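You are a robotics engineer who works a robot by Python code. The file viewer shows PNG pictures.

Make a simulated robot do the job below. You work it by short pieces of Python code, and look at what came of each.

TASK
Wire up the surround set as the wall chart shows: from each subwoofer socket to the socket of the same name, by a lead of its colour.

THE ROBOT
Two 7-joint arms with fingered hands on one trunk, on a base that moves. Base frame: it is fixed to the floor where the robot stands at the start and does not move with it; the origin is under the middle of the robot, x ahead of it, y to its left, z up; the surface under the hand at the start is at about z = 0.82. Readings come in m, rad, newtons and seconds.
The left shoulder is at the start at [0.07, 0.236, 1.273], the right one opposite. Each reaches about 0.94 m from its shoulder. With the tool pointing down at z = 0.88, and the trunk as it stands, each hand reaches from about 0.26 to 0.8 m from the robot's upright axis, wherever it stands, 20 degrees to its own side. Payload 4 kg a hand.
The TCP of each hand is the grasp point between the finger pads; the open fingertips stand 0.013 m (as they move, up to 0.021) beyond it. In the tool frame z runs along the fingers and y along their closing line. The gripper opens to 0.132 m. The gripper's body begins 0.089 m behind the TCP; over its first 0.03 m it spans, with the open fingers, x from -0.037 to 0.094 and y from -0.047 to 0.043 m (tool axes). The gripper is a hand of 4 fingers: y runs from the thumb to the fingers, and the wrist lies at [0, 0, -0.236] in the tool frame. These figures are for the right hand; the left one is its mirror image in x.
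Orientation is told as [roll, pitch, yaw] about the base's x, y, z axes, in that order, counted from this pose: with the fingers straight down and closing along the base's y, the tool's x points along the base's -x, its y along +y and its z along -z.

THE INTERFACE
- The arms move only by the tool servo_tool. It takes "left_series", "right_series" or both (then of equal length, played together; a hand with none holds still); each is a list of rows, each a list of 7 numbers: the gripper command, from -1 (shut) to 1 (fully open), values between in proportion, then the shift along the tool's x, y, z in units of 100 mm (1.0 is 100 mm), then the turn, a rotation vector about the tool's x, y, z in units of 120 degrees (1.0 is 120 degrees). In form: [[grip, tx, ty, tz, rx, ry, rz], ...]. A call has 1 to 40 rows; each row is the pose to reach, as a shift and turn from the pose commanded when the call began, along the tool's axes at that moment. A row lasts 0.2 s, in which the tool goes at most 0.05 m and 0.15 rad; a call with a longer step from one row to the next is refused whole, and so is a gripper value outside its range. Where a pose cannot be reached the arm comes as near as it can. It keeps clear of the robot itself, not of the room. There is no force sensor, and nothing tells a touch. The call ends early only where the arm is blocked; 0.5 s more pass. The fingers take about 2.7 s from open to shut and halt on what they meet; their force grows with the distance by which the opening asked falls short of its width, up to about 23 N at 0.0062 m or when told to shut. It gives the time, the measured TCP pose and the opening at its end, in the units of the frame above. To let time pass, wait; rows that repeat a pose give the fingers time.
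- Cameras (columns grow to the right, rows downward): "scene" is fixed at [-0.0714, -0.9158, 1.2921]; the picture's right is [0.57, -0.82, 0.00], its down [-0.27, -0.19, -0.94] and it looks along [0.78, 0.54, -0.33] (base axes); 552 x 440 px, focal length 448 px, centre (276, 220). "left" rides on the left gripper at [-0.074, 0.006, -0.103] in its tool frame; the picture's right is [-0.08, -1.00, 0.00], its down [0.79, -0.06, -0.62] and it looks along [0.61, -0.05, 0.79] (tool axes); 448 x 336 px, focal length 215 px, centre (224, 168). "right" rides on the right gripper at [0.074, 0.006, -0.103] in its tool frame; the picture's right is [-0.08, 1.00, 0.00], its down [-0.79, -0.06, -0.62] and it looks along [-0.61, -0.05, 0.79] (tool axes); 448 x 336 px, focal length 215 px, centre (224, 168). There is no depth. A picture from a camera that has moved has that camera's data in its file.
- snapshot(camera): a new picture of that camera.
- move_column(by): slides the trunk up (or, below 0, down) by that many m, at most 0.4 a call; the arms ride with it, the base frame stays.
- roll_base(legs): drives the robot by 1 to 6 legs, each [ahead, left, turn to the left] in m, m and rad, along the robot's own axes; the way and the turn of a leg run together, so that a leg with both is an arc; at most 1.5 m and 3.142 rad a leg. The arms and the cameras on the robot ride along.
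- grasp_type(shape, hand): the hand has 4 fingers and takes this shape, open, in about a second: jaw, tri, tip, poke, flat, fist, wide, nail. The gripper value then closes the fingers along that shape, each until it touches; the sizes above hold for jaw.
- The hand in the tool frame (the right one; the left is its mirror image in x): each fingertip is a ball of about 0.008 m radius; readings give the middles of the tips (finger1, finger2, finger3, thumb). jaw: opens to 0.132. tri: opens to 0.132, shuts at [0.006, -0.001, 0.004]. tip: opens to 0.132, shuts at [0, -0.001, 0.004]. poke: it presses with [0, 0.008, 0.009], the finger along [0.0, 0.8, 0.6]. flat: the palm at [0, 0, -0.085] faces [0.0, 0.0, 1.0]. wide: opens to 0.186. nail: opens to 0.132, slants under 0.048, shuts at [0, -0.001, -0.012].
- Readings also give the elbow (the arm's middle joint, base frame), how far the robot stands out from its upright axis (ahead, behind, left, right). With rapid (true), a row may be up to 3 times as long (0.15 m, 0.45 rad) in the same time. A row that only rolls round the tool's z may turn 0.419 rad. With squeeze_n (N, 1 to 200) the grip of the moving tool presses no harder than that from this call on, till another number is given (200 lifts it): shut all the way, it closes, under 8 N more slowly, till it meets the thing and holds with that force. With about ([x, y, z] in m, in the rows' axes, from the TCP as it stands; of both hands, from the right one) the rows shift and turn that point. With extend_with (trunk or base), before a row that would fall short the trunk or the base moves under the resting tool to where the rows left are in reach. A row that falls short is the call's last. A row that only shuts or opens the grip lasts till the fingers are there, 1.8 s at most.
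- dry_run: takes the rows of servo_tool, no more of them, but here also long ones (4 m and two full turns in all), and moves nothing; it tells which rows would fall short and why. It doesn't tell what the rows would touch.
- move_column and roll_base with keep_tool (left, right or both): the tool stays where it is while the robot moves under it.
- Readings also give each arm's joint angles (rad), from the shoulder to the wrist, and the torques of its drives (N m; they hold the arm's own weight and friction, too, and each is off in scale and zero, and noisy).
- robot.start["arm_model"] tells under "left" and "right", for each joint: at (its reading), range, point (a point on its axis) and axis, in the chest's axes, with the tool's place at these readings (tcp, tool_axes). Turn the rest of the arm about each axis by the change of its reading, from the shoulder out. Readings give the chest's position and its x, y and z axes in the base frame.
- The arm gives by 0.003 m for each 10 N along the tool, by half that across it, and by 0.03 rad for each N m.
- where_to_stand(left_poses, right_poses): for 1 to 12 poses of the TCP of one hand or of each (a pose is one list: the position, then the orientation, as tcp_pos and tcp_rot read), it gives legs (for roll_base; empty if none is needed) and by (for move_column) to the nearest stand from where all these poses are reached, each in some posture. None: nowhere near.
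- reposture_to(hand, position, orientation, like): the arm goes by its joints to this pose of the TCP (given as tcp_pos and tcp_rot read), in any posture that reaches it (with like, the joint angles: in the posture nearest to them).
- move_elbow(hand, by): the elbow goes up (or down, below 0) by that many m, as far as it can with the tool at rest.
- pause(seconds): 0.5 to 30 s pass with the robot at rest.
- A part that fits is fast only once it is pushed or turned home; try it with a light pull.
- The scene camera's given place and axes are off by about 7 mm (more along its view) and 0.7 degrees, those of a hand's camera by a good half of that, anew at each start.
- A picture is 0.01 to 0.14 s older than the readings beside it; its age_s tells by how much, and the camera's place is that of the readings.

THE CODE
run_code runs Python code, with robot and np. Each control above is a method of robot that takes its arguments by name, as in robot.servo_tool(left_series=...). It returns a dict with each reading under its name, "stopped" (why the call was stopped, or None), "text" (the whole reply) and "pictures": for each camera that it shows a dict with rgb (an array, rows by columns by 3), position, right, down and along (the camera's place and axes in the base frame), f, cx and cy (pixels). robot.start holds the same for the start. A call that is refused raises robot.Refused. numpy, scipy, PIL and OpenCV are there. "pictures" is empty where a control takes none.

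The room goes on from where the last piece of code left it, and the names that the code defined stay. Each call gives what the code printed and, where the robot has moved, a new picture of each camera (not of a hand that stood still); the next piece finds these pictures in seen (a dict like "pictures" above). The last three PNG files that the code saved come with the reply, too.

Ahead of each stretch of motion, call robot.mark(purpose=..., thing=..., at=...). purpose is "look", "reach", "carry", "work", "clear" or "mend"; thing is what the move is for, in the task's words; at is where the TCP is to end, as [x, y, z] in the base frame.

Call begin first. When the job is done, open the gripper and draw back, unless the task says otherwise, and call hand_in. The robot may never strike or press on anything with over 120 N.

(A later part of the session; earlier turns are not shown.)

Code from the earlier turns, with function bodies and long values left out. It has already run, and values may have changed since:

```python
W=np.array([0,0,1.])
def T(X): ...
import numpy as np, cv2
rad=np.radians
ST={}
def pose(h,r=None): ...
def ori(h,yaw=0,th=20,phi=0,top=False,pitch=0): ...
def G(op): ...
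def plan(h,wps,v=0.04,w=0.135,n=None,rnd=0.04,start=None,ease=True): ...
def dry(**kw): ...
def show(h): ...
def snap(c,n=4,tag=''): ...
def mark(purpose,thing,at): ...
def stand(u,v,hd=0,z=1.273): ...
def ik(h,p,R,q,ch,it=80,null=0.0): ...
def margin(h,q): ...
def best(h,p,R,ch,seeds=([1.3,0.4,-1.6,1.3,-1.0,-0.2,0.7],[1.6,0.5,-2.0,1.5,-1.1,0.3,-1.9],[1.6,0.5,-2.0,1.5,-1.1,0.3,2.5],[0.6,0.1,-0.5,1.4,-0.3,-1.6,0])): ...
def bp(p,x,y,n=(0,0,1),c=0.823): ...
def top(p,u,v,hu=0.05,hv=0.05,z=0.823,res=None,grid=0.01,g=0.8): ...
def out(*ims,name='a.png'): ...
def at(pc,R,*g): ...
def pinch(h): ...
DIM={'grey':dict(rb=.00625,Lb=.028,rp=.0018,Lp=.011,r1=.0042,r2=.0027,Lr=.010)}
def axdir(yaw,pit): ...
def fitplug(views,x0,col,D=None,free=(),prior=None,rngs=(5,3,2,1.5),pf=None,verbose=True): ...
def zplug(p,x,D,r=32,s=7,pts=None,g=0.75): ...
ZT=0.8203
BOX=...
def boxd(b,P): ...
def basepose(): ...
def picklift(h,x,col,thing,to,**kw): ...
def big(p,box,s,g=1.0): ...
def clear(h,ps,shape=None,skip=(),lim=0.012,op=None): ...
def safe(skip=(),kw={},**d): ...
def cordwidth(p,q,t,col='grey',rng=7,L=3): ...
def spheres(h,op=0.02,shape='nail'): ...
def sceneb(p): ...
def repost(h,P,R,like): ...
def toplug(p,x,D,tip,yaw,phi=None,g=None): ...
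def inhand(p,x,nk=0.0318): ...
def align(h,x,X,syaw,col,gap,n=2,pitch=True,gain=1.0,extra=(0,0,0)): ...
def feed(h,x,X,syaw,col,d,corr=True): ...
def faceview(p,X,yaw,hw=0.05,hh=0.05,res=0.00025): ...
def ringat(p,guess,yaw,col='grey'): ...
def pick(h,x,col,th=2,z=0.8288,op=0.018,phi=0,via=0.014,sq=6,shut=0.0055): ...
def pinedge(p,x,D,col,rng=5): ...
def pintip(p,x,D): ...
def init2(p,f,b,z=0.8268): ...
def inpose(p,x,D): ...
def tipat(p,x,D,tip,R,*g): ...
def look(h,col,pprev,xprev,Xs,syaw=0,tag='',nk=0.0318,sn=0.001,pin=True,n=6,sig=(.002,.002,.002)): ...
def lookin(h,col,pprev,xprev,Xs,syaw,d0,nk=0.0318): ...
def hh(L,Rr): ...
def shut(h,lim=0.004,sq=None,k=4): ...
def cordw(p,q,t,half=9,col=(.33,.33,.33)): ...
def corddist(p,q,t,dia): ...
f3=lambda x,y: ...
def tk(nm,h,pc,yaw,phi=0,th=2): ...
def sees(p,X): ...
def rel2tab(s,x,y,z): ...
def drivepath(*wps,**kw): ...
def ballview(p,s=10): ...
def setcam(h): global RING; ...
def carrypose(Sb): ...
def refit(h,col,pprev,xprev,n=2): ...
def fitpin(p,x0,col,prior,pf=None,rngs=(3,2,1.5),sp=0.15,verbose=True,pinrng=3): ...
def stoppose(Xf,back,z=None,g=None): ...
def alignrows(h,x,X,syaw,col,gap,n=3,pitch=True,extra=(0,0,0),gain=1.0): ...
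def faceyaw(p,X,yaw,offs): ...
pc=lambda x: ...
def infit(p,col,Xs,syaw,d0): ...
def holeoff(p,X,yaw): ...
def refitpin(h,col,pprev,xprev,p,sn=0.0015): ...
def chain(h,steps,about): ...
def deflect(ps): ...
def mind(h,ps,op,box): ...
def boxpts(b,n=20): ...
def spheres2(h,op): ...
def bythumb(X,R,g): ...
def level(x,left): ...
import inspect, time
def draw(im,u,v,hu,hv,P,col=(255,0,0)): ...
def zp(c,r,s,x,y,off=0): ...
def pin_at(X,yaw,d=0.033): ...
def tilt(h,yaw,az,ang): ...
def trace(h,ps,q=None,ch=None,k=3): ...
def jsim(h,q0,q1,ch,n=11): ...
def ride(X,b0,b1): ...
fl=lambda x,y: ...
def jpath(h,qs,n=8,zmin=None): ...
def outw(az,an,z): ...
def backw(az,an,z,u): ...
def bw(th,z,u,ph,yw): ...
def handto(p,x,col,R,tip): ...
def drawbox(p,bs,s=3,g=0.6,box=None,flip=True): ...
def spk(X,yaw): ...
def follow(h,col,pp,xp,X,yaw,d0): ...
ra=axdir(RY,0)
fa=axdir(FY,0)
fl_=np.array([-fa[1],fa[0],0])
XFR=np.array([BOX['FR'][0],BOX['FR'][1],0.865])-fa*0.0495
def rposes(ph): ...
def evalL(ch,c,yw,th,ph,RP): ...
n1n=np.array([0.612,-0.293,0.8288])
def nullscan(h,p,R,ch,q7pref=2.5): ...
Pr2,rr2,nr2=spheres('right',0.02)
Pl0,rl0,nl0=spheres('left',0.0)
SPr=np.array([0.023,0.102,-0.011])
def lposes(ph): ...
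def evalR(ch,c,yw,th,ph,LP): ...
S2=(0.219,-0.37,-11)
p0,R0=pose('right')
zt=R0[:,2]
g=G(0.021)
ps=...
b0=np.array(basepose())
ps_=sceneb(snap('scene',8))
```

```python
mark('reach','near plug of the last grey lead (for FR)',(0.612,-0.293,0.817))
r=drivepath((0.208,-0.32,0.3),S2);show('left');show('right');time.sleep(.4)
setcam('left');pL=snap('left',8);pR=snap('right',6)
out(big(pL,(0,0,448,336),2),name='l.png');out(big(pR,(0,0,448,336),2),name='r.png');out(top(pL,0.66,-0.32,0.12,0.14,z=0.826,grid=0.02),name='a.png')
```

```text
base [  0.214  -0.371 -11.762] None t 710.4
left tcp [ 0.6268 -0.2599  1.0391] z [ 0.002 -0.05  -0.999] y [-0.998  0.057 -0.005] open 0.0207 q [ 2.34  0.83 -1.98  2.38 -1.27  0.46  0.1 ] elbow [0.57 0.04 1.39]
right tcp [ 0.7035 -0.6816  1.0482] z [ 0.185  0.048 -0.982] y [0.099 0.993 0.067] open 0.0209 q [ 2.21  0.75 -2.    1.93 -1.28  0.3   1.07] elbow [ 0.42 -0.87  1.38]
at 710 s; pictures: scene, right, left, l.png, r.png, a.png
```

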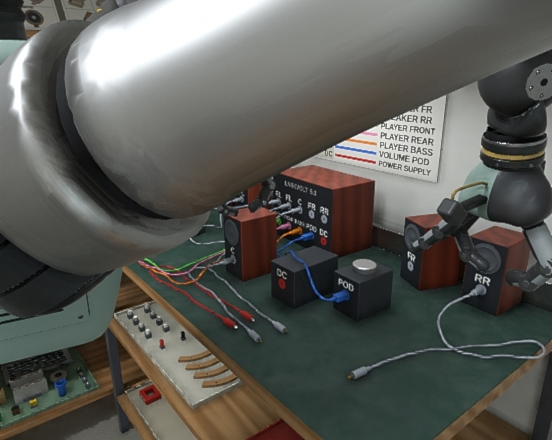

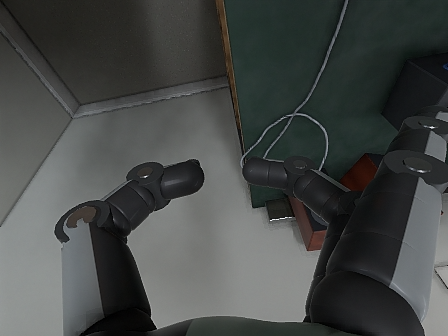

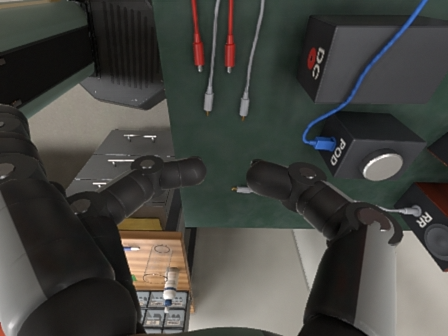

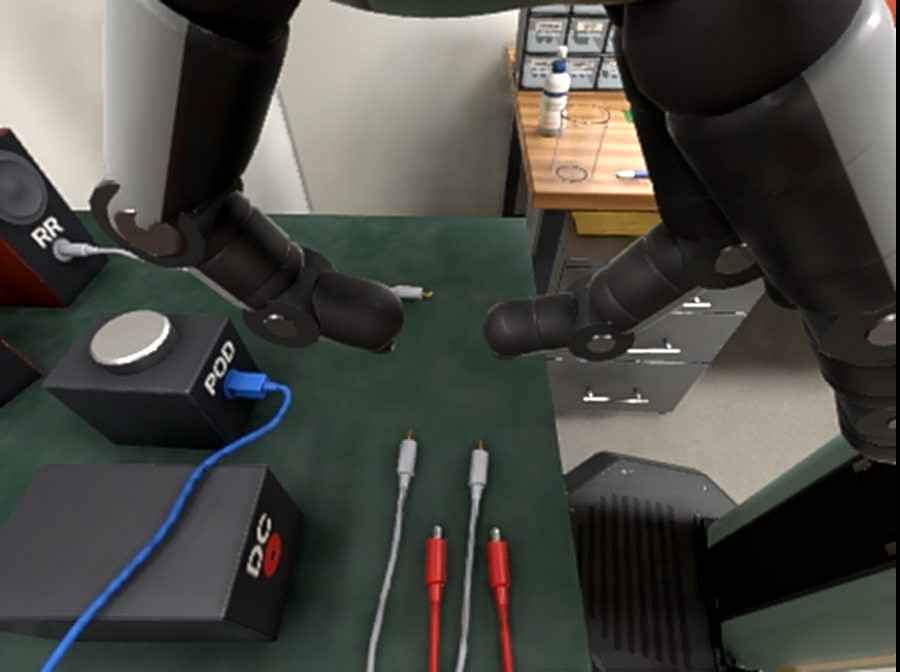

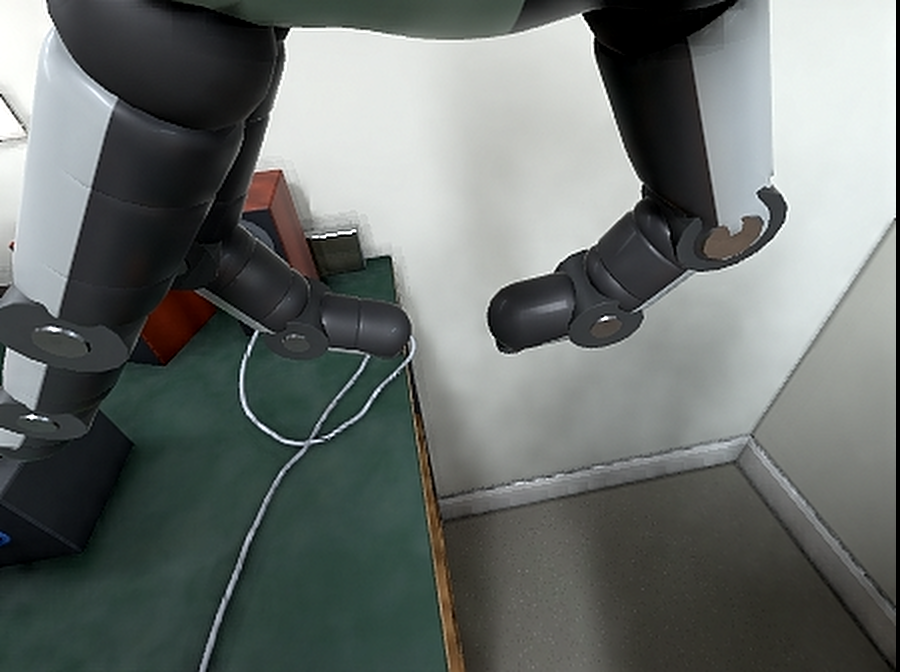

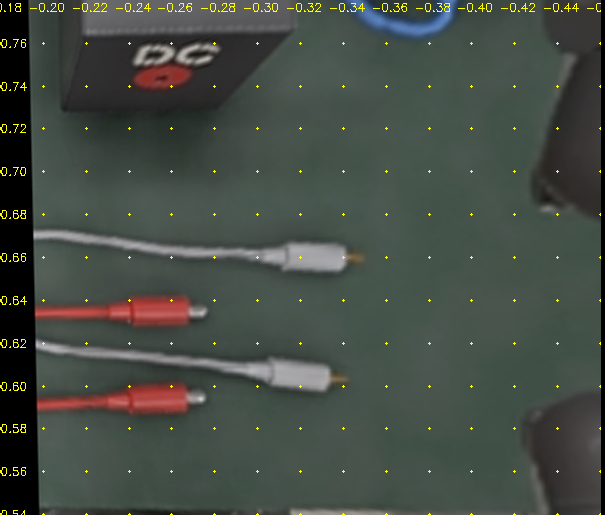

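```python
pTop=pL
x,_=fitplug([pL],np.r_[0.604,-0.333,0.8262,rad(-97),0],'grey',prior=[.006,.006,.0003,.2,.01])
x1f,_=fitplug([pL],np.r_[0.660,-0.341,0.8262,rad(-92),0],'grey',prior=[.006,.006,.0003,.2,.01])
gp=x[:3]-axdir(x[3],0)*0.0318;gp[2]=0.8288
L=plan('left',[at(gp+[0.003,0.006,0.09],ori('left',np.degrees(x[3]),4,2),G(0.02)),at(gp+[0,0,0.028],ori('left',np.degrees(x[3]),5,3),G(0.018))],v=0.035,rnd=0.04)
r=safe(left=L);time.sleep(.4);pL=snap('left',6)
xL,_=fitplug([pL],x,'grey',prior=[.005,.005,.0003,.2,.01])
out(zplug(pL,xL,DIM['grey'],40,7)[::-1,::-1].copy());print(pinch('left'),xL[:3]-axdir(xL[3],0)*0.0318)
```

```text
plug front [ 0.6037 -0.3306  0.8262] yaw,pitch [-96.9   0. ] sd mm [0.3  0.61 0.3 ] [0.9 0.6] n [45] mad [0.11] {}
plug front [ 0.6598 -0.3379  0.8262] yaw,pitch [-91.7  -0. ] sd mm [0.3  0.69 0.3 ] [0.9 0.6] n [43] mad [0.12] {}
left 8 rows; near: 
t 712.5 rows 8 err mm [-0.6  1.2  1. ] deg [ 0.17 -0.11  0.16]
left tcp [ 0.6037 -0.2986  0.8458] z [-0.06  -0.078 -0.995] y [-0.992  0.117  0.051] open 0.0184 q [ 1.84  0.65 -2.16  2.28 -1.03 -0.06  0.05] elbow [ 0.65 -0.02  1.28]
plug front [ 0.604  -0.3317  0.8264] yaw,pitch [-96.8  -0. ] sd mm [0.11 0.35 0.28] [0.3 0.6] n [90] mad [0.17] {}
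[ 0.6069 -0.2979  0.8578] [ 0.6078 -0.3002  0.8264]
at 712 s; pictures: scene, left, a.png
```

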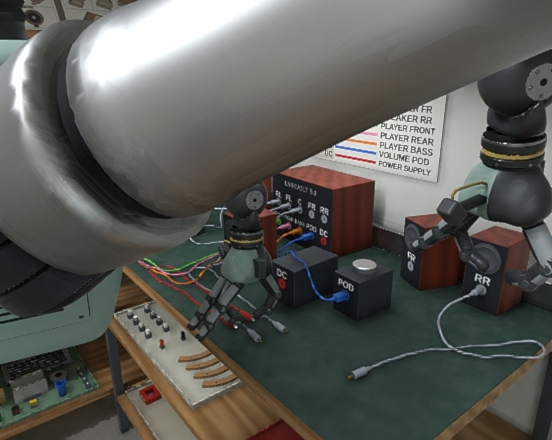

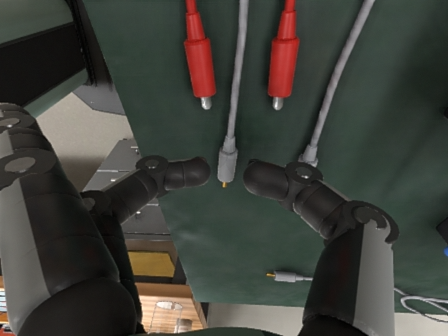

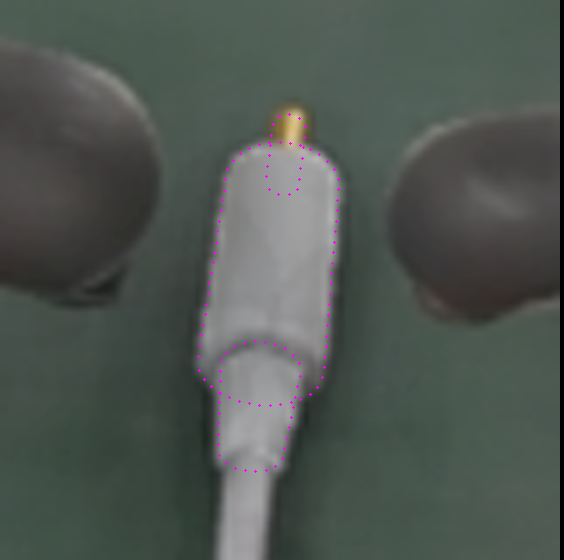

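```python
pRed=pL
pL,xL=picklift('left',xL,'grey','last grey lead, to speaker FR',(0.96,-0.345,0.856),th=5,phi=3,op=0.018)
pL,xL=refitpin('left','grey',pL,xL,snap('left',6));out(big(pL,(0,0,448,336),2),name='l.png')
```

```text
left 4 rows; near: bench-tip -1mm@3, bench-spare 3mm@3, bench-thumb 6mm@3
closed 0.0051 [[-0.0227, 0.0918, -0.0035], [-0.0003, 0.0067, -0.0117], [0.0226, 0.0948, -0.0059], [0.0003, -0.0134, -0.0142]] [ 0.6103 -0.3011  0.8289]
plug front [ 0.6066 -0.3351  0.8266] yaw,pitch [-98.3  -0. ] sd mm [0.12 0.69 0.43] [0.6 0.6] n [58] mad [0.09] {}
plug front [ 0.6062 -0.3335  0.8467] yaw,pitch [-98.2  -1.5] sd mm [0.13 0.93 0.61] [0.7 1.4] n [55] mad [0.12] {}
open 0.0025 in-hand shift mm [-0.3  0.5 -0.8]
plug front [ 0.6062 -0.3328  0.8475] yaw,pitch [-98.8   2.5] sd mm [0.13 0.98 0.64] [0.5 1. ] n [55] mad [0.15] {}
  body only: pitch -3.8 z 0.8463; pin edge strength 34
in hand [-0.4 -5.8 -7.8] [2.2 2.9]
at 716 s; pictures: scene, left, a.png, l.png
```

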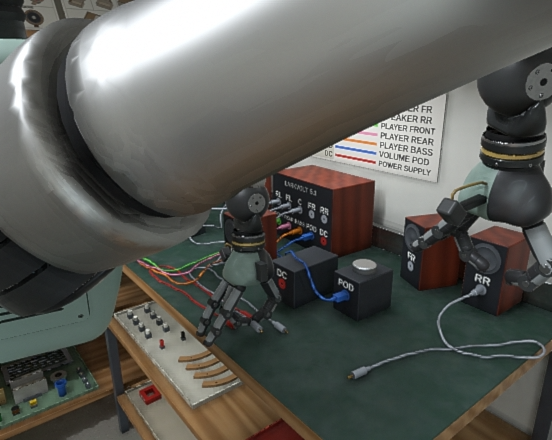

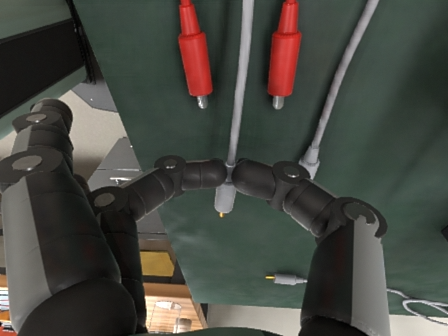

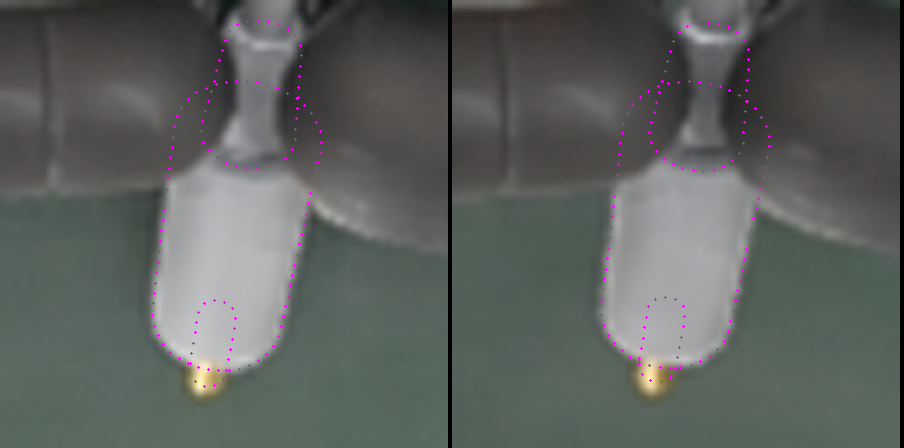

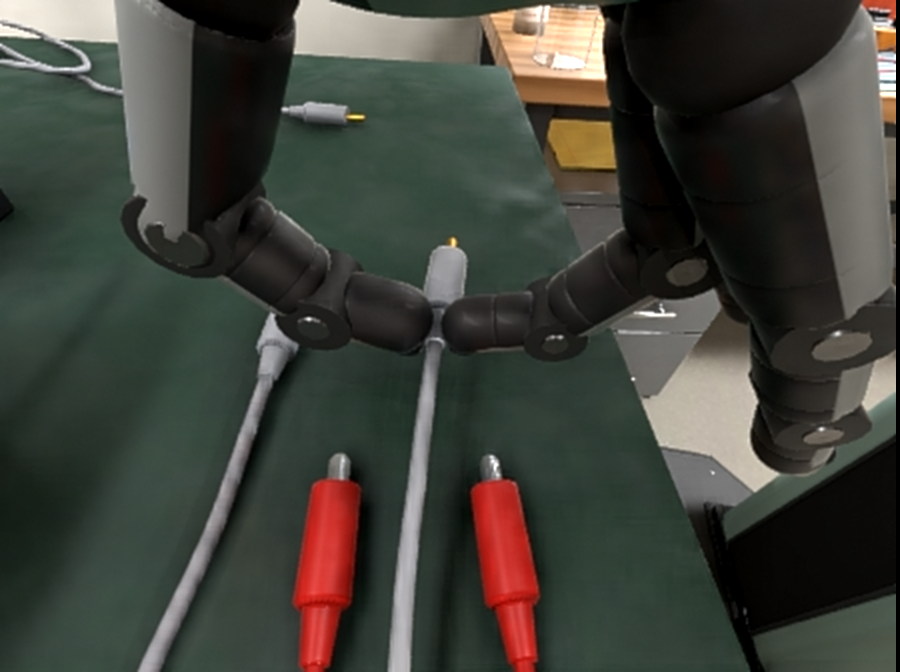

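```python
w1=[at((0.606,-0.37,0.868),ori('left',-96,5,3)),at((0.612,-0.465,0.93),ori('left',-92,10,2)),at((0.70,-0.42,1.14),ori('left',-62,35,0))]
w2=[at((0.81,-0.33,1.14),ori('left',-35,35,0)),at((0.915,-0.322,1.0),ori('left',-23,10,3)),at((0.935,-0.33,0.93),ori('left',-22.5,1,4))]
L=plan('left',w1+w2,v=0.04,rnd=0.05);print(len(L),clear('left',L),dry(left=L).split('\n')[0][:200]);hh(L,[pose('right')]);_=trace('left',L,k=5)
```

```text
left 22 rows; near: 
22 True every row is in reach
hands apart 0.104 at row 5 (housing-spare)
max err 0.0002 min margin 0.20 elbows [[0.66, -0.03, 1.24], [0.66, -0.11, 1.32], [0.61, 0.02, 1.35], [0.61, 0.01, 1.36], [0.67, -0.17, 1.28], [0.67, -0.19, 1.27]] q [ 1.75  0.18 -2.13  0.77 -1.27  0.55  0.44]
at 716 s; pictures: scene
```

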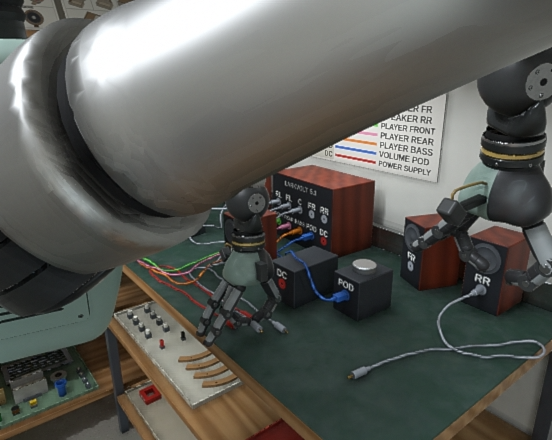

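```python
L=plan('left',w1,v=0.035,rnd=0.05)
r=safe(left=L,kw=dict(squeeze_n=11));time.sleep(.6)
pL,xL=refitpin('left','grey',pL,xL,snap('left',6))
ps_=sceneb(snap('scene',8));out(big(ps_,(130,170,430,370),4,0.8)[::-1,::-1].copy(),name='s.png')
```

```text
left 14 rows; near: 
t 719.3 rows 14 err mm [ 1.5 -1.1  0.4] deg [ 0.28  0.2  -0.25]
left tcp [ 0.7026 -0.4284  1.1304] z [ 0.264 -0.504 -0.823] y [-0.885 -0.466  0.001] open 0.0024 q [ 2.17  0.76 -1.68  2.23 -1.04  0.15  0.74] elbow [0.59 0.01 1.38]
plug front [ 0.7134 -0.4441  1.1582] yaw,pitch [-61.2  42.8] sd mm [0.85 1.36 0.23] [1.1 2.2] n [28] mad [0.05] {}
  body only: pitch 40.8 z 1.1579; pin edge strength 11
in hand [-0.1 -1.9 -7.6] [-0.8 -8.1]
at 720 s; pictures: scene, left, s.png
```

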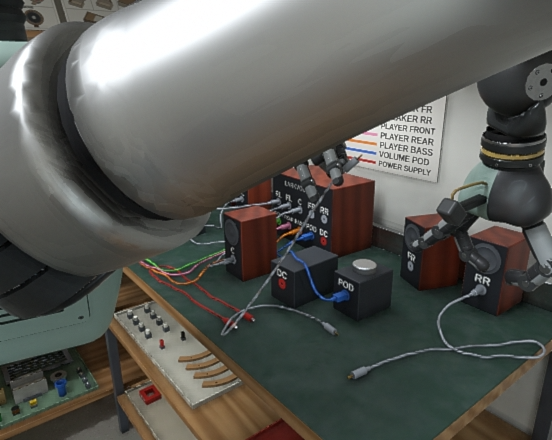

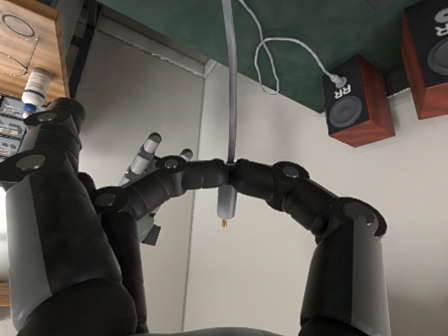

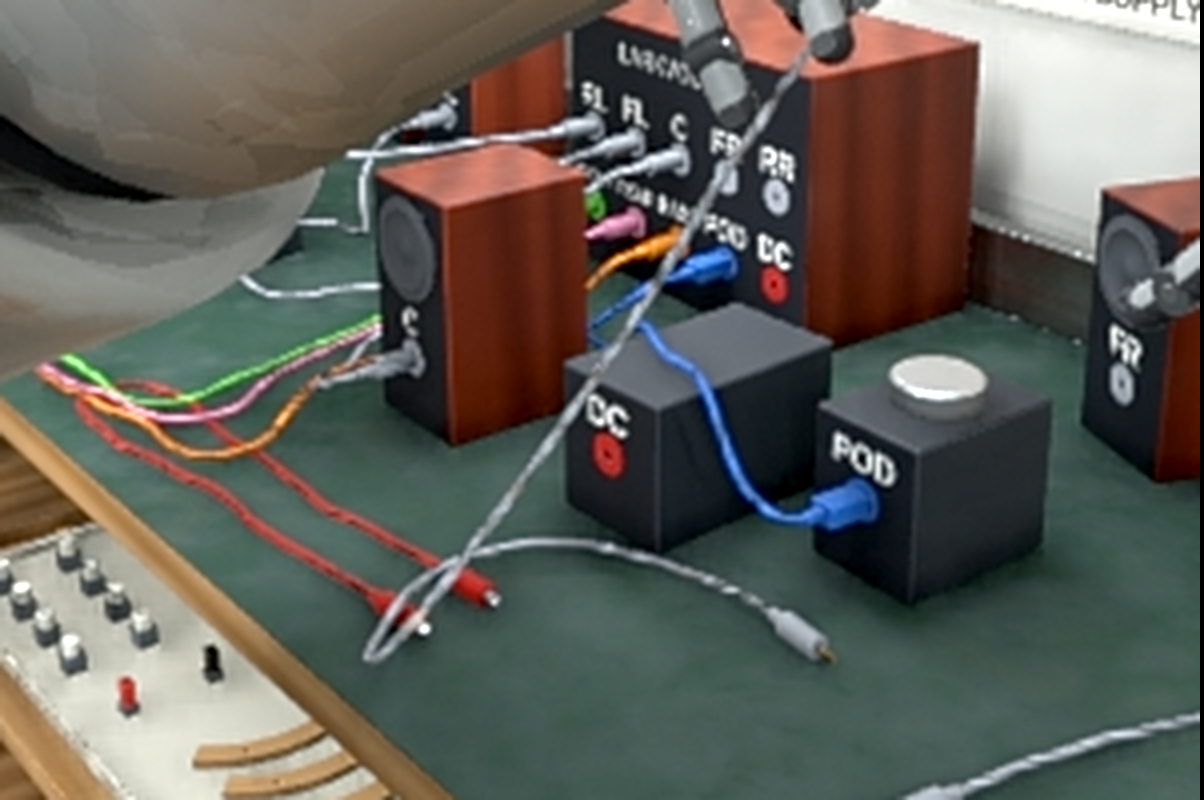

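```python
sp=lambda x,y:(130+(x+.5)/4-.5,170+(y+.5)/4-.5)
print(bp(ps_,*sp(820,648),c=0.826),bp(ps_,*sp(770,612),c=0.826),bp(ps_,*sp(372,660),c=0.823),bp(ps_,*sp(372,660),c=0.86),bp(ps_,*sp(550,542),c=0.823),bp(ps_,*sp(550,542),c=0.86))
out(top(ps_,0.74,-0.38,0.22,0.26,z=0.825,res=0.0006,grid=0.05),name='s.png');setcam('right');pR=snap('right',4);out(big(pR,(0,0,448,336),2),name='r.png')
```

```text
[ 0.7326 -0.3986  0.826 ] [ 0.736  -0.3616  0.826 ] [ 0.566  -0.2735  0.823 ] [ 0.5371 -0.3227  0.86  ] [ 0.6966 -0.2381  0.823 ] [ 0.6574 -0.29    0.86  ]
at 720 s; pictures: s.png, r.png
```

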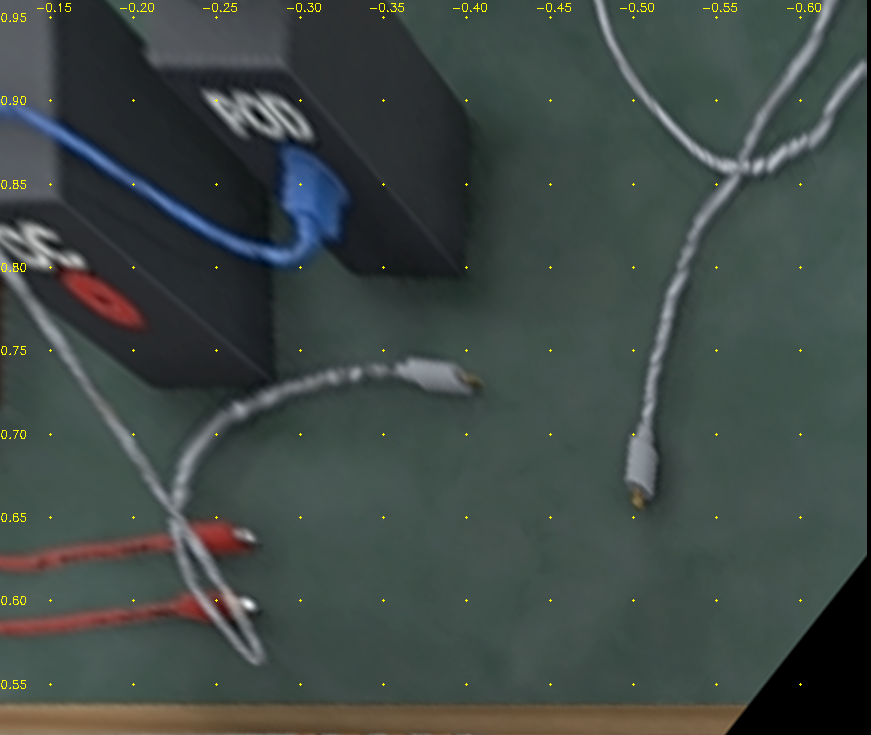

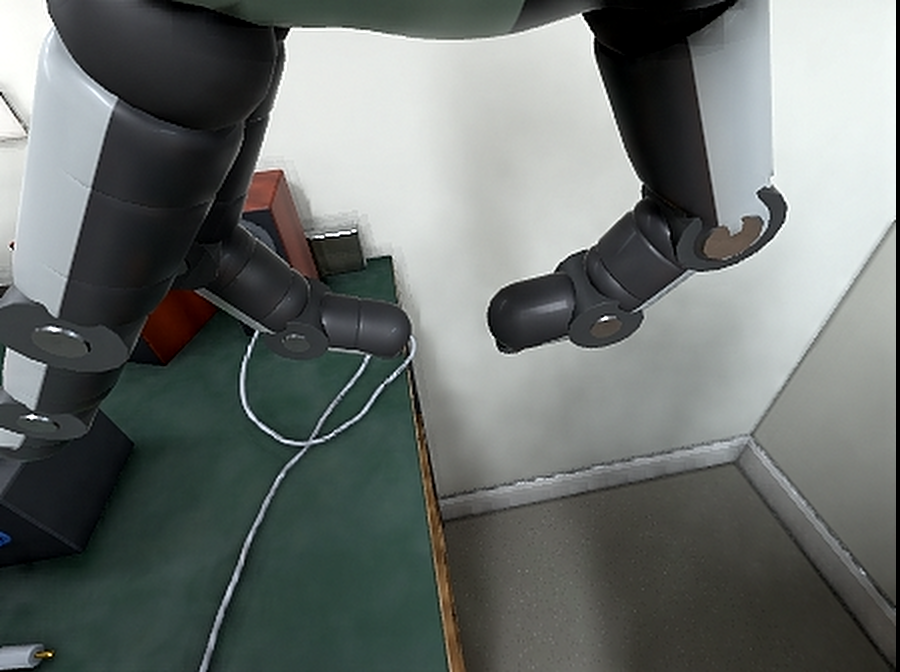

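```python
for yw,th in [(-62,70),(-80,70),(-80,85),(-50,60),(-70,55)]:
    up_=[at((0.665,-0.36,1.27),ori('left',(yw-62)/2,(th+35)/2+5,0)),at((0.63,-0.32,1.40),ori('left',yw,th,0))]
    dn=[at((0.69,-0.19,1.27),ori('left',(yw-25)/2,th*0.8,0)),at((0.82,-0.235,1.12),ori('left',-25,32,0)),at((0.915,-0.315,0.99),ori('left',-23,9,3)),at((0.935,-0.33,0.93),ori('left',-22.5,1,4))]
    A=plan('left',up_,v=0.04,rnd=0.05);Bk=plan('left',dn,start=A[-1][:2],v=0.04,rnd=0.05)
    print(yw,th,len(A),len(Bk),dry(left=A+Bk).split('\n')[0][:160]);clear('left',A+Bk);_=trace('left',A+Bk,k=6)
```

```text
-62 70 9 18 every row is in reach
left 27 rows; near: 
max err 0.0002 min margin 0.08 elbows [[0.59, 0.03, 1.36], [0.5, 0.14, 1.31], [0.44, 0.18, 1.27], [0.54, 0.11, 1.33], [0.67, -0.13, 1.3], [0.67, -0.19, 1.27]] q [ 1.75  0.17 -2.14  0.77 -1.27  0.56  0.44]
-80 70 9 18 every row is in reach
left 27 rows; near: 
max err 0.0002 min margin 0.15 elbows [[0.59, 0.03, 1.36], [0.5, 0.15, 1.28], [0.43, 0.18, 1.25], [0.54, 0.11, 1.32], [0.67, -0.13, 1.3], [0.67, -0.19, 1.27]] q [ 1.75  0.17 -2.14  0.77 -1.27  0.56  0.44]
-80 85 10 19 every row is in reach
left 29 rows; near: 
max err 0.0002 min margin 0.06 elbows [[0.6, 0.03, 1.35], [0.47, 0.17, 1.25], [0.37, 0.19, 1.24], [0.49, 0.16, 1.26], [0.64, -0.03, 1.33], [0.67, -0.19, 1.27]] q [ 1.75  0.17 -2.14  0.77 -1.27  0.56  0.44]
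-50 60 9 18 every row is in reach
left 27 rows; near: 
max err 0.0002 min margin 0.03 elbows [[0.59, 0.03, 1.36], [0.5, 0.11, 1.37], [0.47, 0.15, 1.32], [0.54, 0.1, 1.34], [0.67, -0.13, 1.3], [0.67, -0.19, 1.27]] q [ 1.75  0.17 -2.14  0.77 -1.27  0.56  0.44]
-70 55 9 18 every row is in reach
left 27 rows; near: 
max err 0.0002 min margin 0.04 elbows [[0.59, 0.03, 1.36], [0.51, 0.12, 1.35], [0.47, 0.15, 1.32], [0.54, 0.1, 1.34], [0.67, -0.13, 1.3], [0.67, -0.19, 1.27]] q [ 1.75  0.17 -2.14  0.77 -1.27  0.56  0.44]
at 720 s; pictures: scene
```

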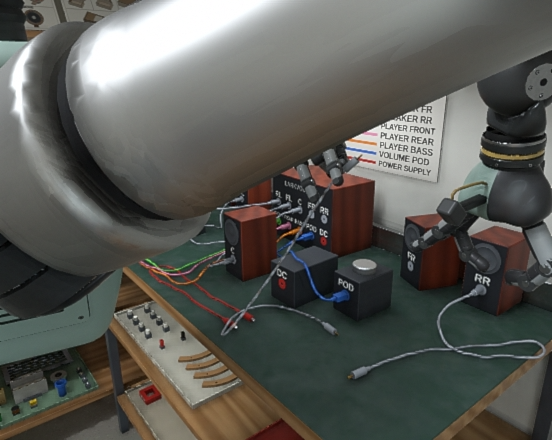

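```python
A=plan('left',[at((0.665,-0.365,1.27),ori('left',-71,57,0)),at((0.63,-0.33,1.385),ori('left',-78,70,0))],v=0.035,rnd=0.05)
mark('mend','last grey lead: draw its far plug clear of the pod',A[-1][0])
r=safe(left=A);time.sleep(1.0)
ps_=sceneb(snap('scene',8));out(big(ps_,(130,150,430,370),4,0.8)[::-1,::-1].copy(),name='s.png')
```

```text
left 10 rows; near: 
t 722.6 rows 10 err mm [-2.5  3.8 -0.6] deg [-0.04  0.13  0.05]
left tcp [ 0.6274 -0.3379  1.3802] z [ 0.195 -0.919 -0.342] y [-0.978 -0.209  0.002] open 0.0024 q [ 2.31  1.37 -1.35  2.3  -0.7   0.58  0.6 ] elbow [0.46 0.16 1.3 ]
at 724 s; pictures: scene, left, s.png
```

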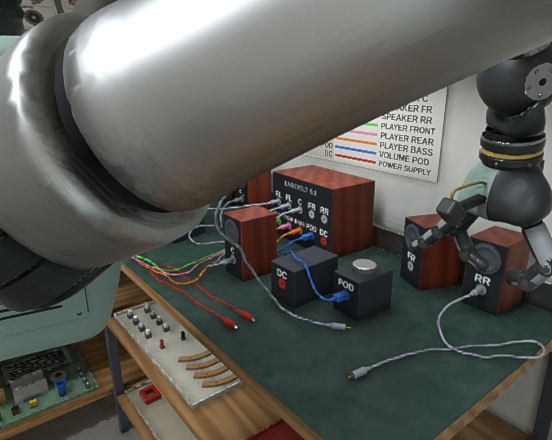

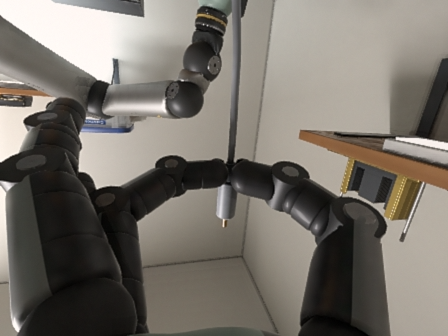

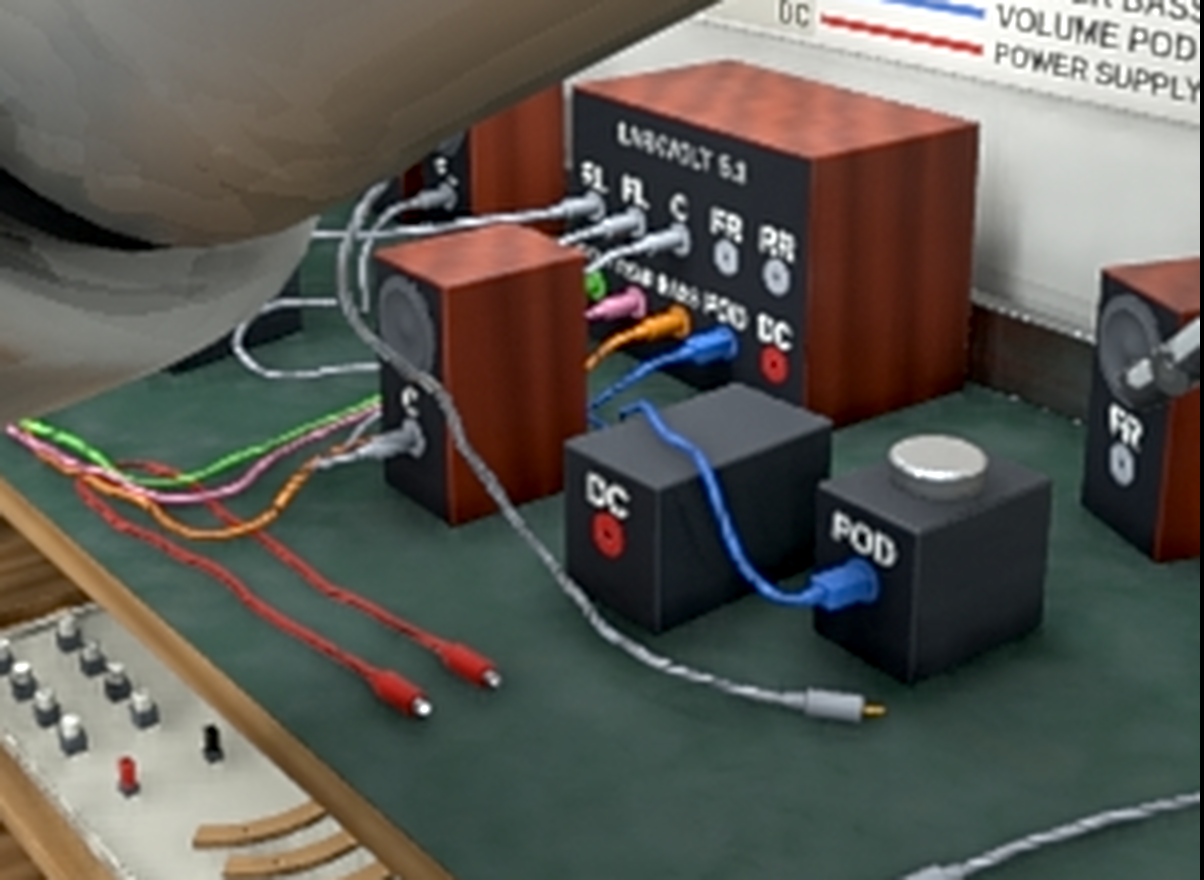

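```python
sp=lambda x,y:(130+(x+.5)/4-.5,150+(y+.5)/4-.5)
print(bp(ps_,*sp(862,709),c=0.826),bp(ps_,*sp(785,700),c=0.826))
A=plan('left',[at((0.61,-0.305,1.445),ori('left',-80,75,0))],v=0.02)
r=safe(left=A);time.sleep(1.0)
ps_=sceneb(snap('scene',8));out(big(ps_,(130,150,430,370),4,0.8)[::-1,::-1].copy(),name='s.png')
```

```text
[ 0.7598 -0.3995  0.826 ] [ 0.7367 -0.3712  0.826 ]
left 5 rows; near: 
t 725.5 rows 5 err mm [ 1.3 -2.1  0.6] deg [-0.16 -0.1  -0.1 ]
left tcp [ 0.6109 -0.3191  1.4424] z [ 0.166 -0.952 -0.256] y [-0.985 -0.172 -0.001] open 0.0024 q [ 2.33  1.38 -1.27  2.2  -0.67  0.69  0.65] elbow [0.46 0.16 1.3 ]
at 726 s; pictures: scene, left, s.png
```

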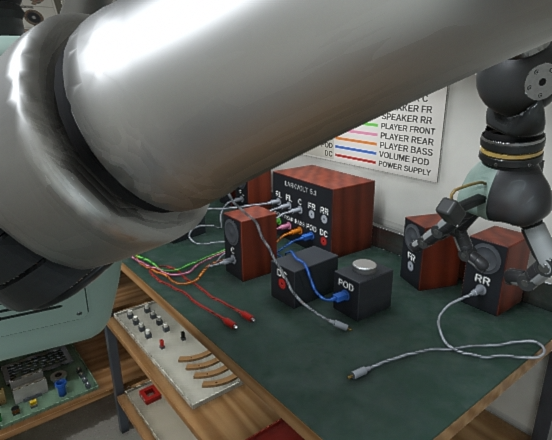

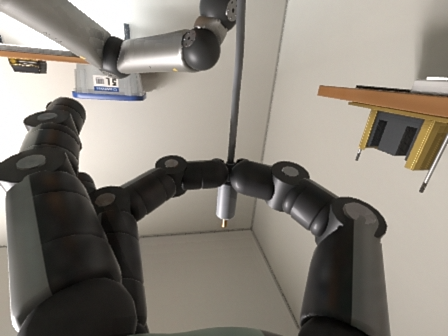

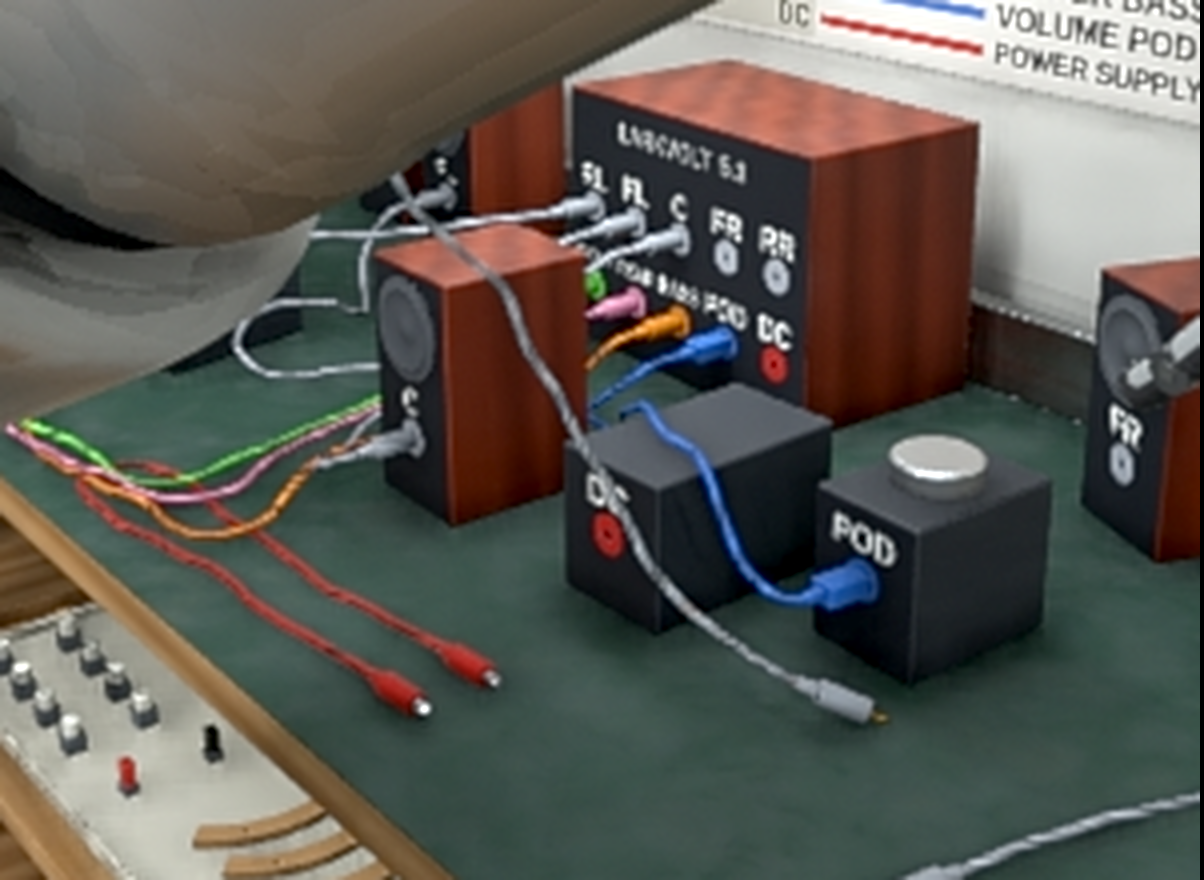

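```python
A=plan('left',[at((0.615,-0.33,1.505),ori('left',-82,80,0))],v=0.018)
r=safe(left=A);time.sleep(1.5)
ps_=sceneb(snap('scene',8));out(big(ps_,(130,150,430,370),4,0.8)[::-1,::-1].copy(),name='s.png')
```

```text
left 6 rows; near: 
t 727.2 rows 6 err mm [-0.8  0.5  0.3] deg [-0.01 -0.21  0.11]
left tcp [ 0.6134 -0.3418  1.5032] z [ 0.14  -0.975 -0.173] y [-0.99  -0.141 -0.004] open 0.0024 q [ 2.39  1.25 -1.31  2.08 -0.6   0.66  0.7 ] elbow [0.48 0.14 1.33]
at 729 s; pictures: scene, left, s.png
```

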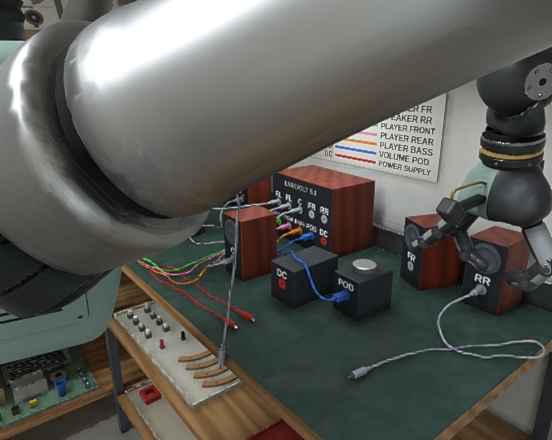

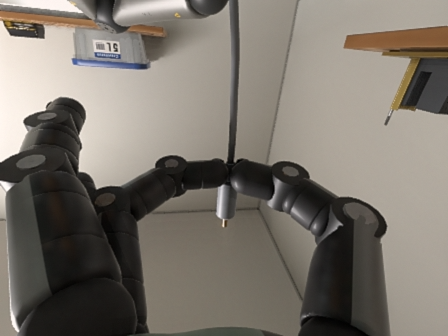

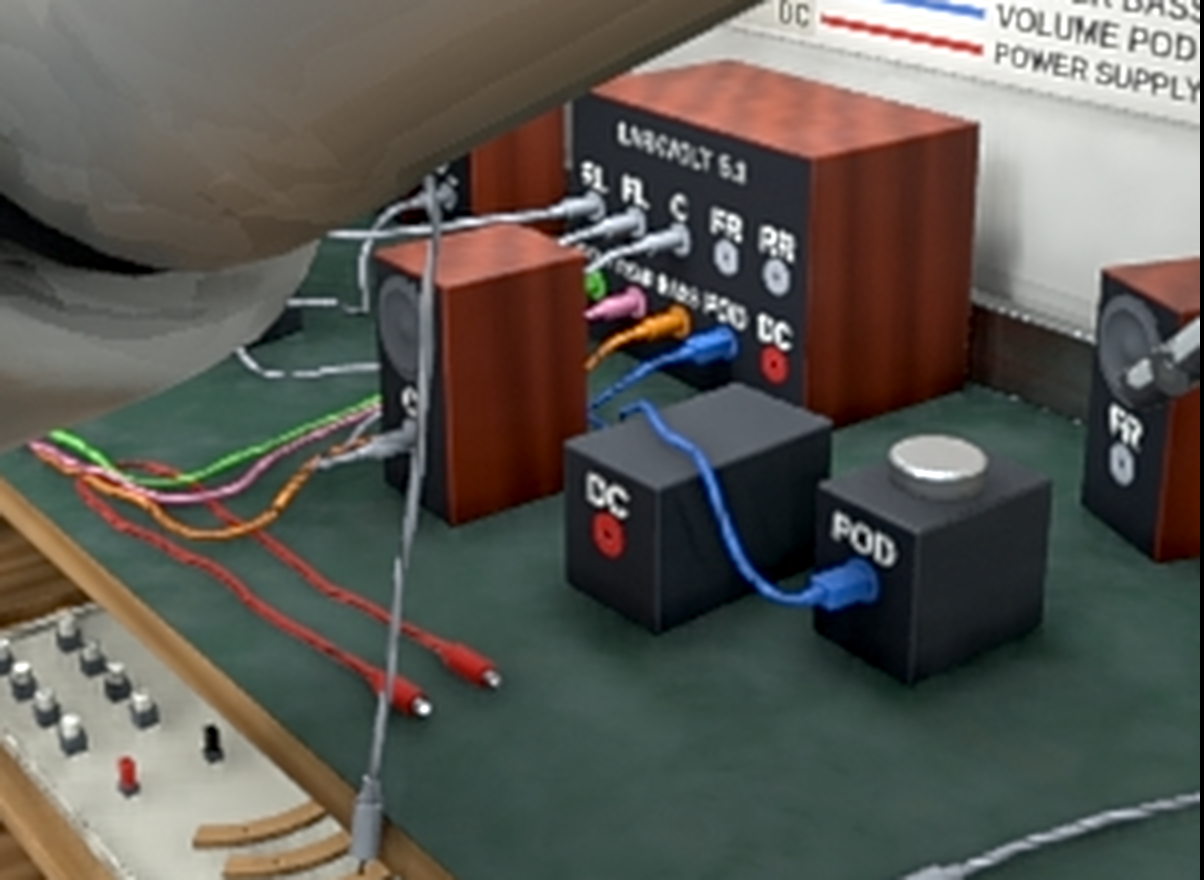

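```python
for z in (0.78,0.80,0.82,0.85,0.9): print(z,bp(ps_,*sp(362,872),c=z).round(3),bp(ps_,*sp(373,778),c=z+0.044).round(3))
print(pinch('left'));out(big(ps_,(190,320,270,400),10,0.8)[::-1,::-1].copy(),name='s.png')
```

```text
0.78 [ 0.54  -0.304  0.78 ] [ 0.55  -0.301  0.824]
0.8 [ 0.527 -0.327  0.8  ] [ 0.535 -0.326  0.844]
0.82 [ 0.513 -0.35   0.82 ] [ 0.52  -0.352  0.864]
0.85 [ 0.493 -0.385  0.85 ] [ 0.497 -0.39   0.894]
0.9 [ 0.46  -0.443  0.9  ] [ 0.46  -0.454  0.944]
[ 0.6142 -0.3295  1.5053]
at 729 s; pictures: s.png
```

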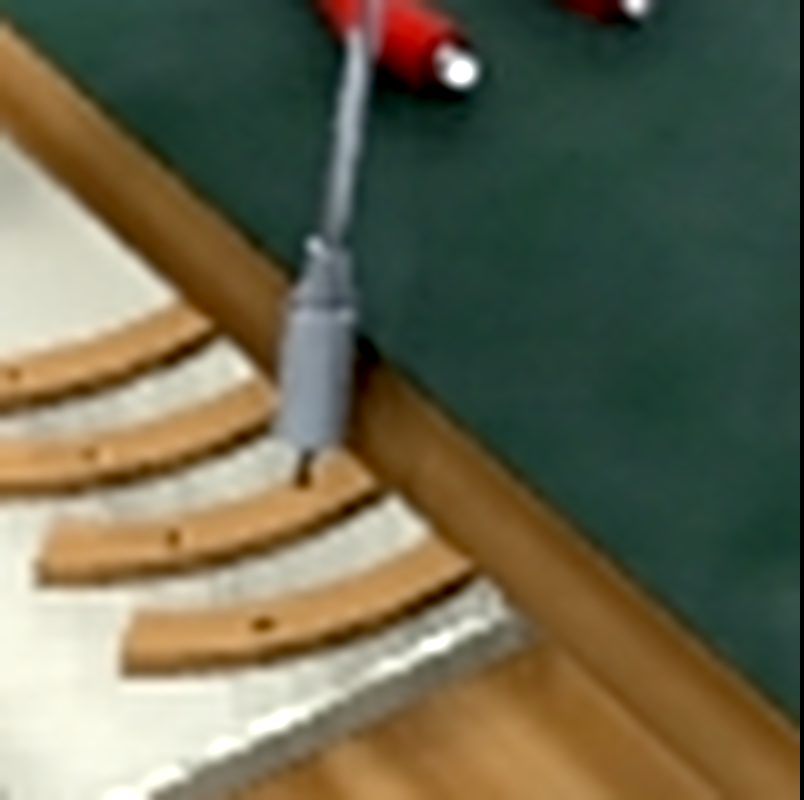

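```python
A=plan('left',[at((0.595,-0.345,1.56),ori('left',-82,80,0))],n=5)
A+=plan('left',[at((0.662,-0.385,1.56),ori('left',-82,80,0))],start=A[-1][:2],n=8,ease=False)
r=safe(left=A);time.sleep(2.5)
o=[]
for k in range(4):
    p=sceneb(snap('scene',1));o.append(big(p,(190,260,330,380),3,0.8)[::-1,::-1].copy());time.sleep(.3)
out(*o,name='s.png');ps_=p
```

```text
left 13 rows; near: 
t 733.0 rows 13 err mm [-0.3 -0.1 -0.7] deg [-0.01 -0.22  0.17]
left tcp [ 0.6609 -0.3973  1.5572] z [ 0.141 -0.975 -0.173] y [-0.99  -0.142 -0.004] open 0.0024 q [ 2.4   1.   -1.34  1.81 -0.64  0.63  0.62] elbow [0.52 0.09 1.39]
at 738 s; pictures: scene, left, s.png
```

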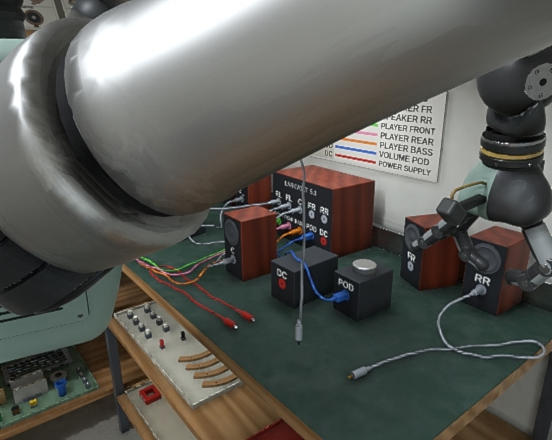

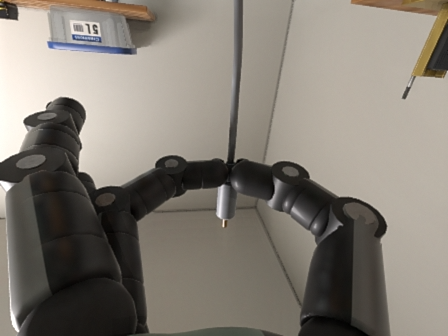

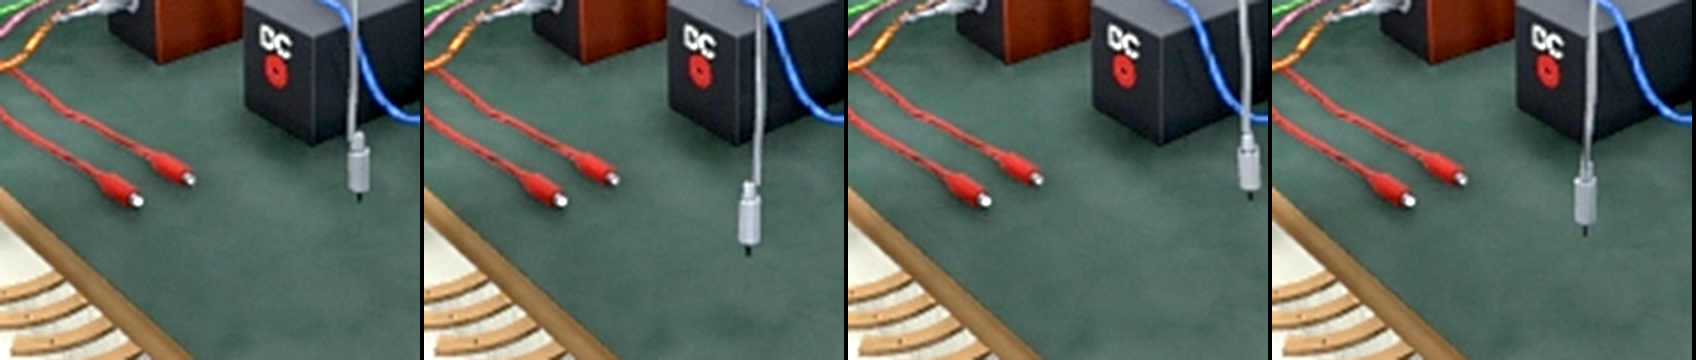

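```python
Rq=ori('left',-82,80,0)
A=plan('left',[at((0.662,-0.38,1.532),Rq)],n=7,ease=False)
A+=plan('left',[at((0.663,-0.335,1.51),ori('left',-80,78,0)),at((0.668,-0.225,1.44),ori('left',-74,74,0)),at((0.70,-0.12,1.34),ori('left',-55,64,0))],start=A[-1][:2],v=0.03,rnd=0.05)
mark('carry','last grey lead, to speaker FR',(0.96,-0.345,0.856))
r=safe(left=A);time.sleep(1.0)
ps_=sceneb(snap('scene',6));out(big(ps_,(130,150,430,370),4,0.8)[::-1,::-1].copy(),name='s.png')
```

```text
left 20 rows; near: 
t 743.7 rows 20 err mm [ 1.8  0.7 -0.5] deg [-0.17  0.53 -0.28]
left tcp [ 0.7061 -0.1297  1.3342] z [ 0.508 -0.74  -0.441] y [-0.822 -0.57   0.009] open 0.001 q [ 2.38  1.64 -1.33  2.1  -1.28  0.64  0.19] elbow [0.4  0.19 1.23]
at 744 s; pictures: scene, left, s.png
```

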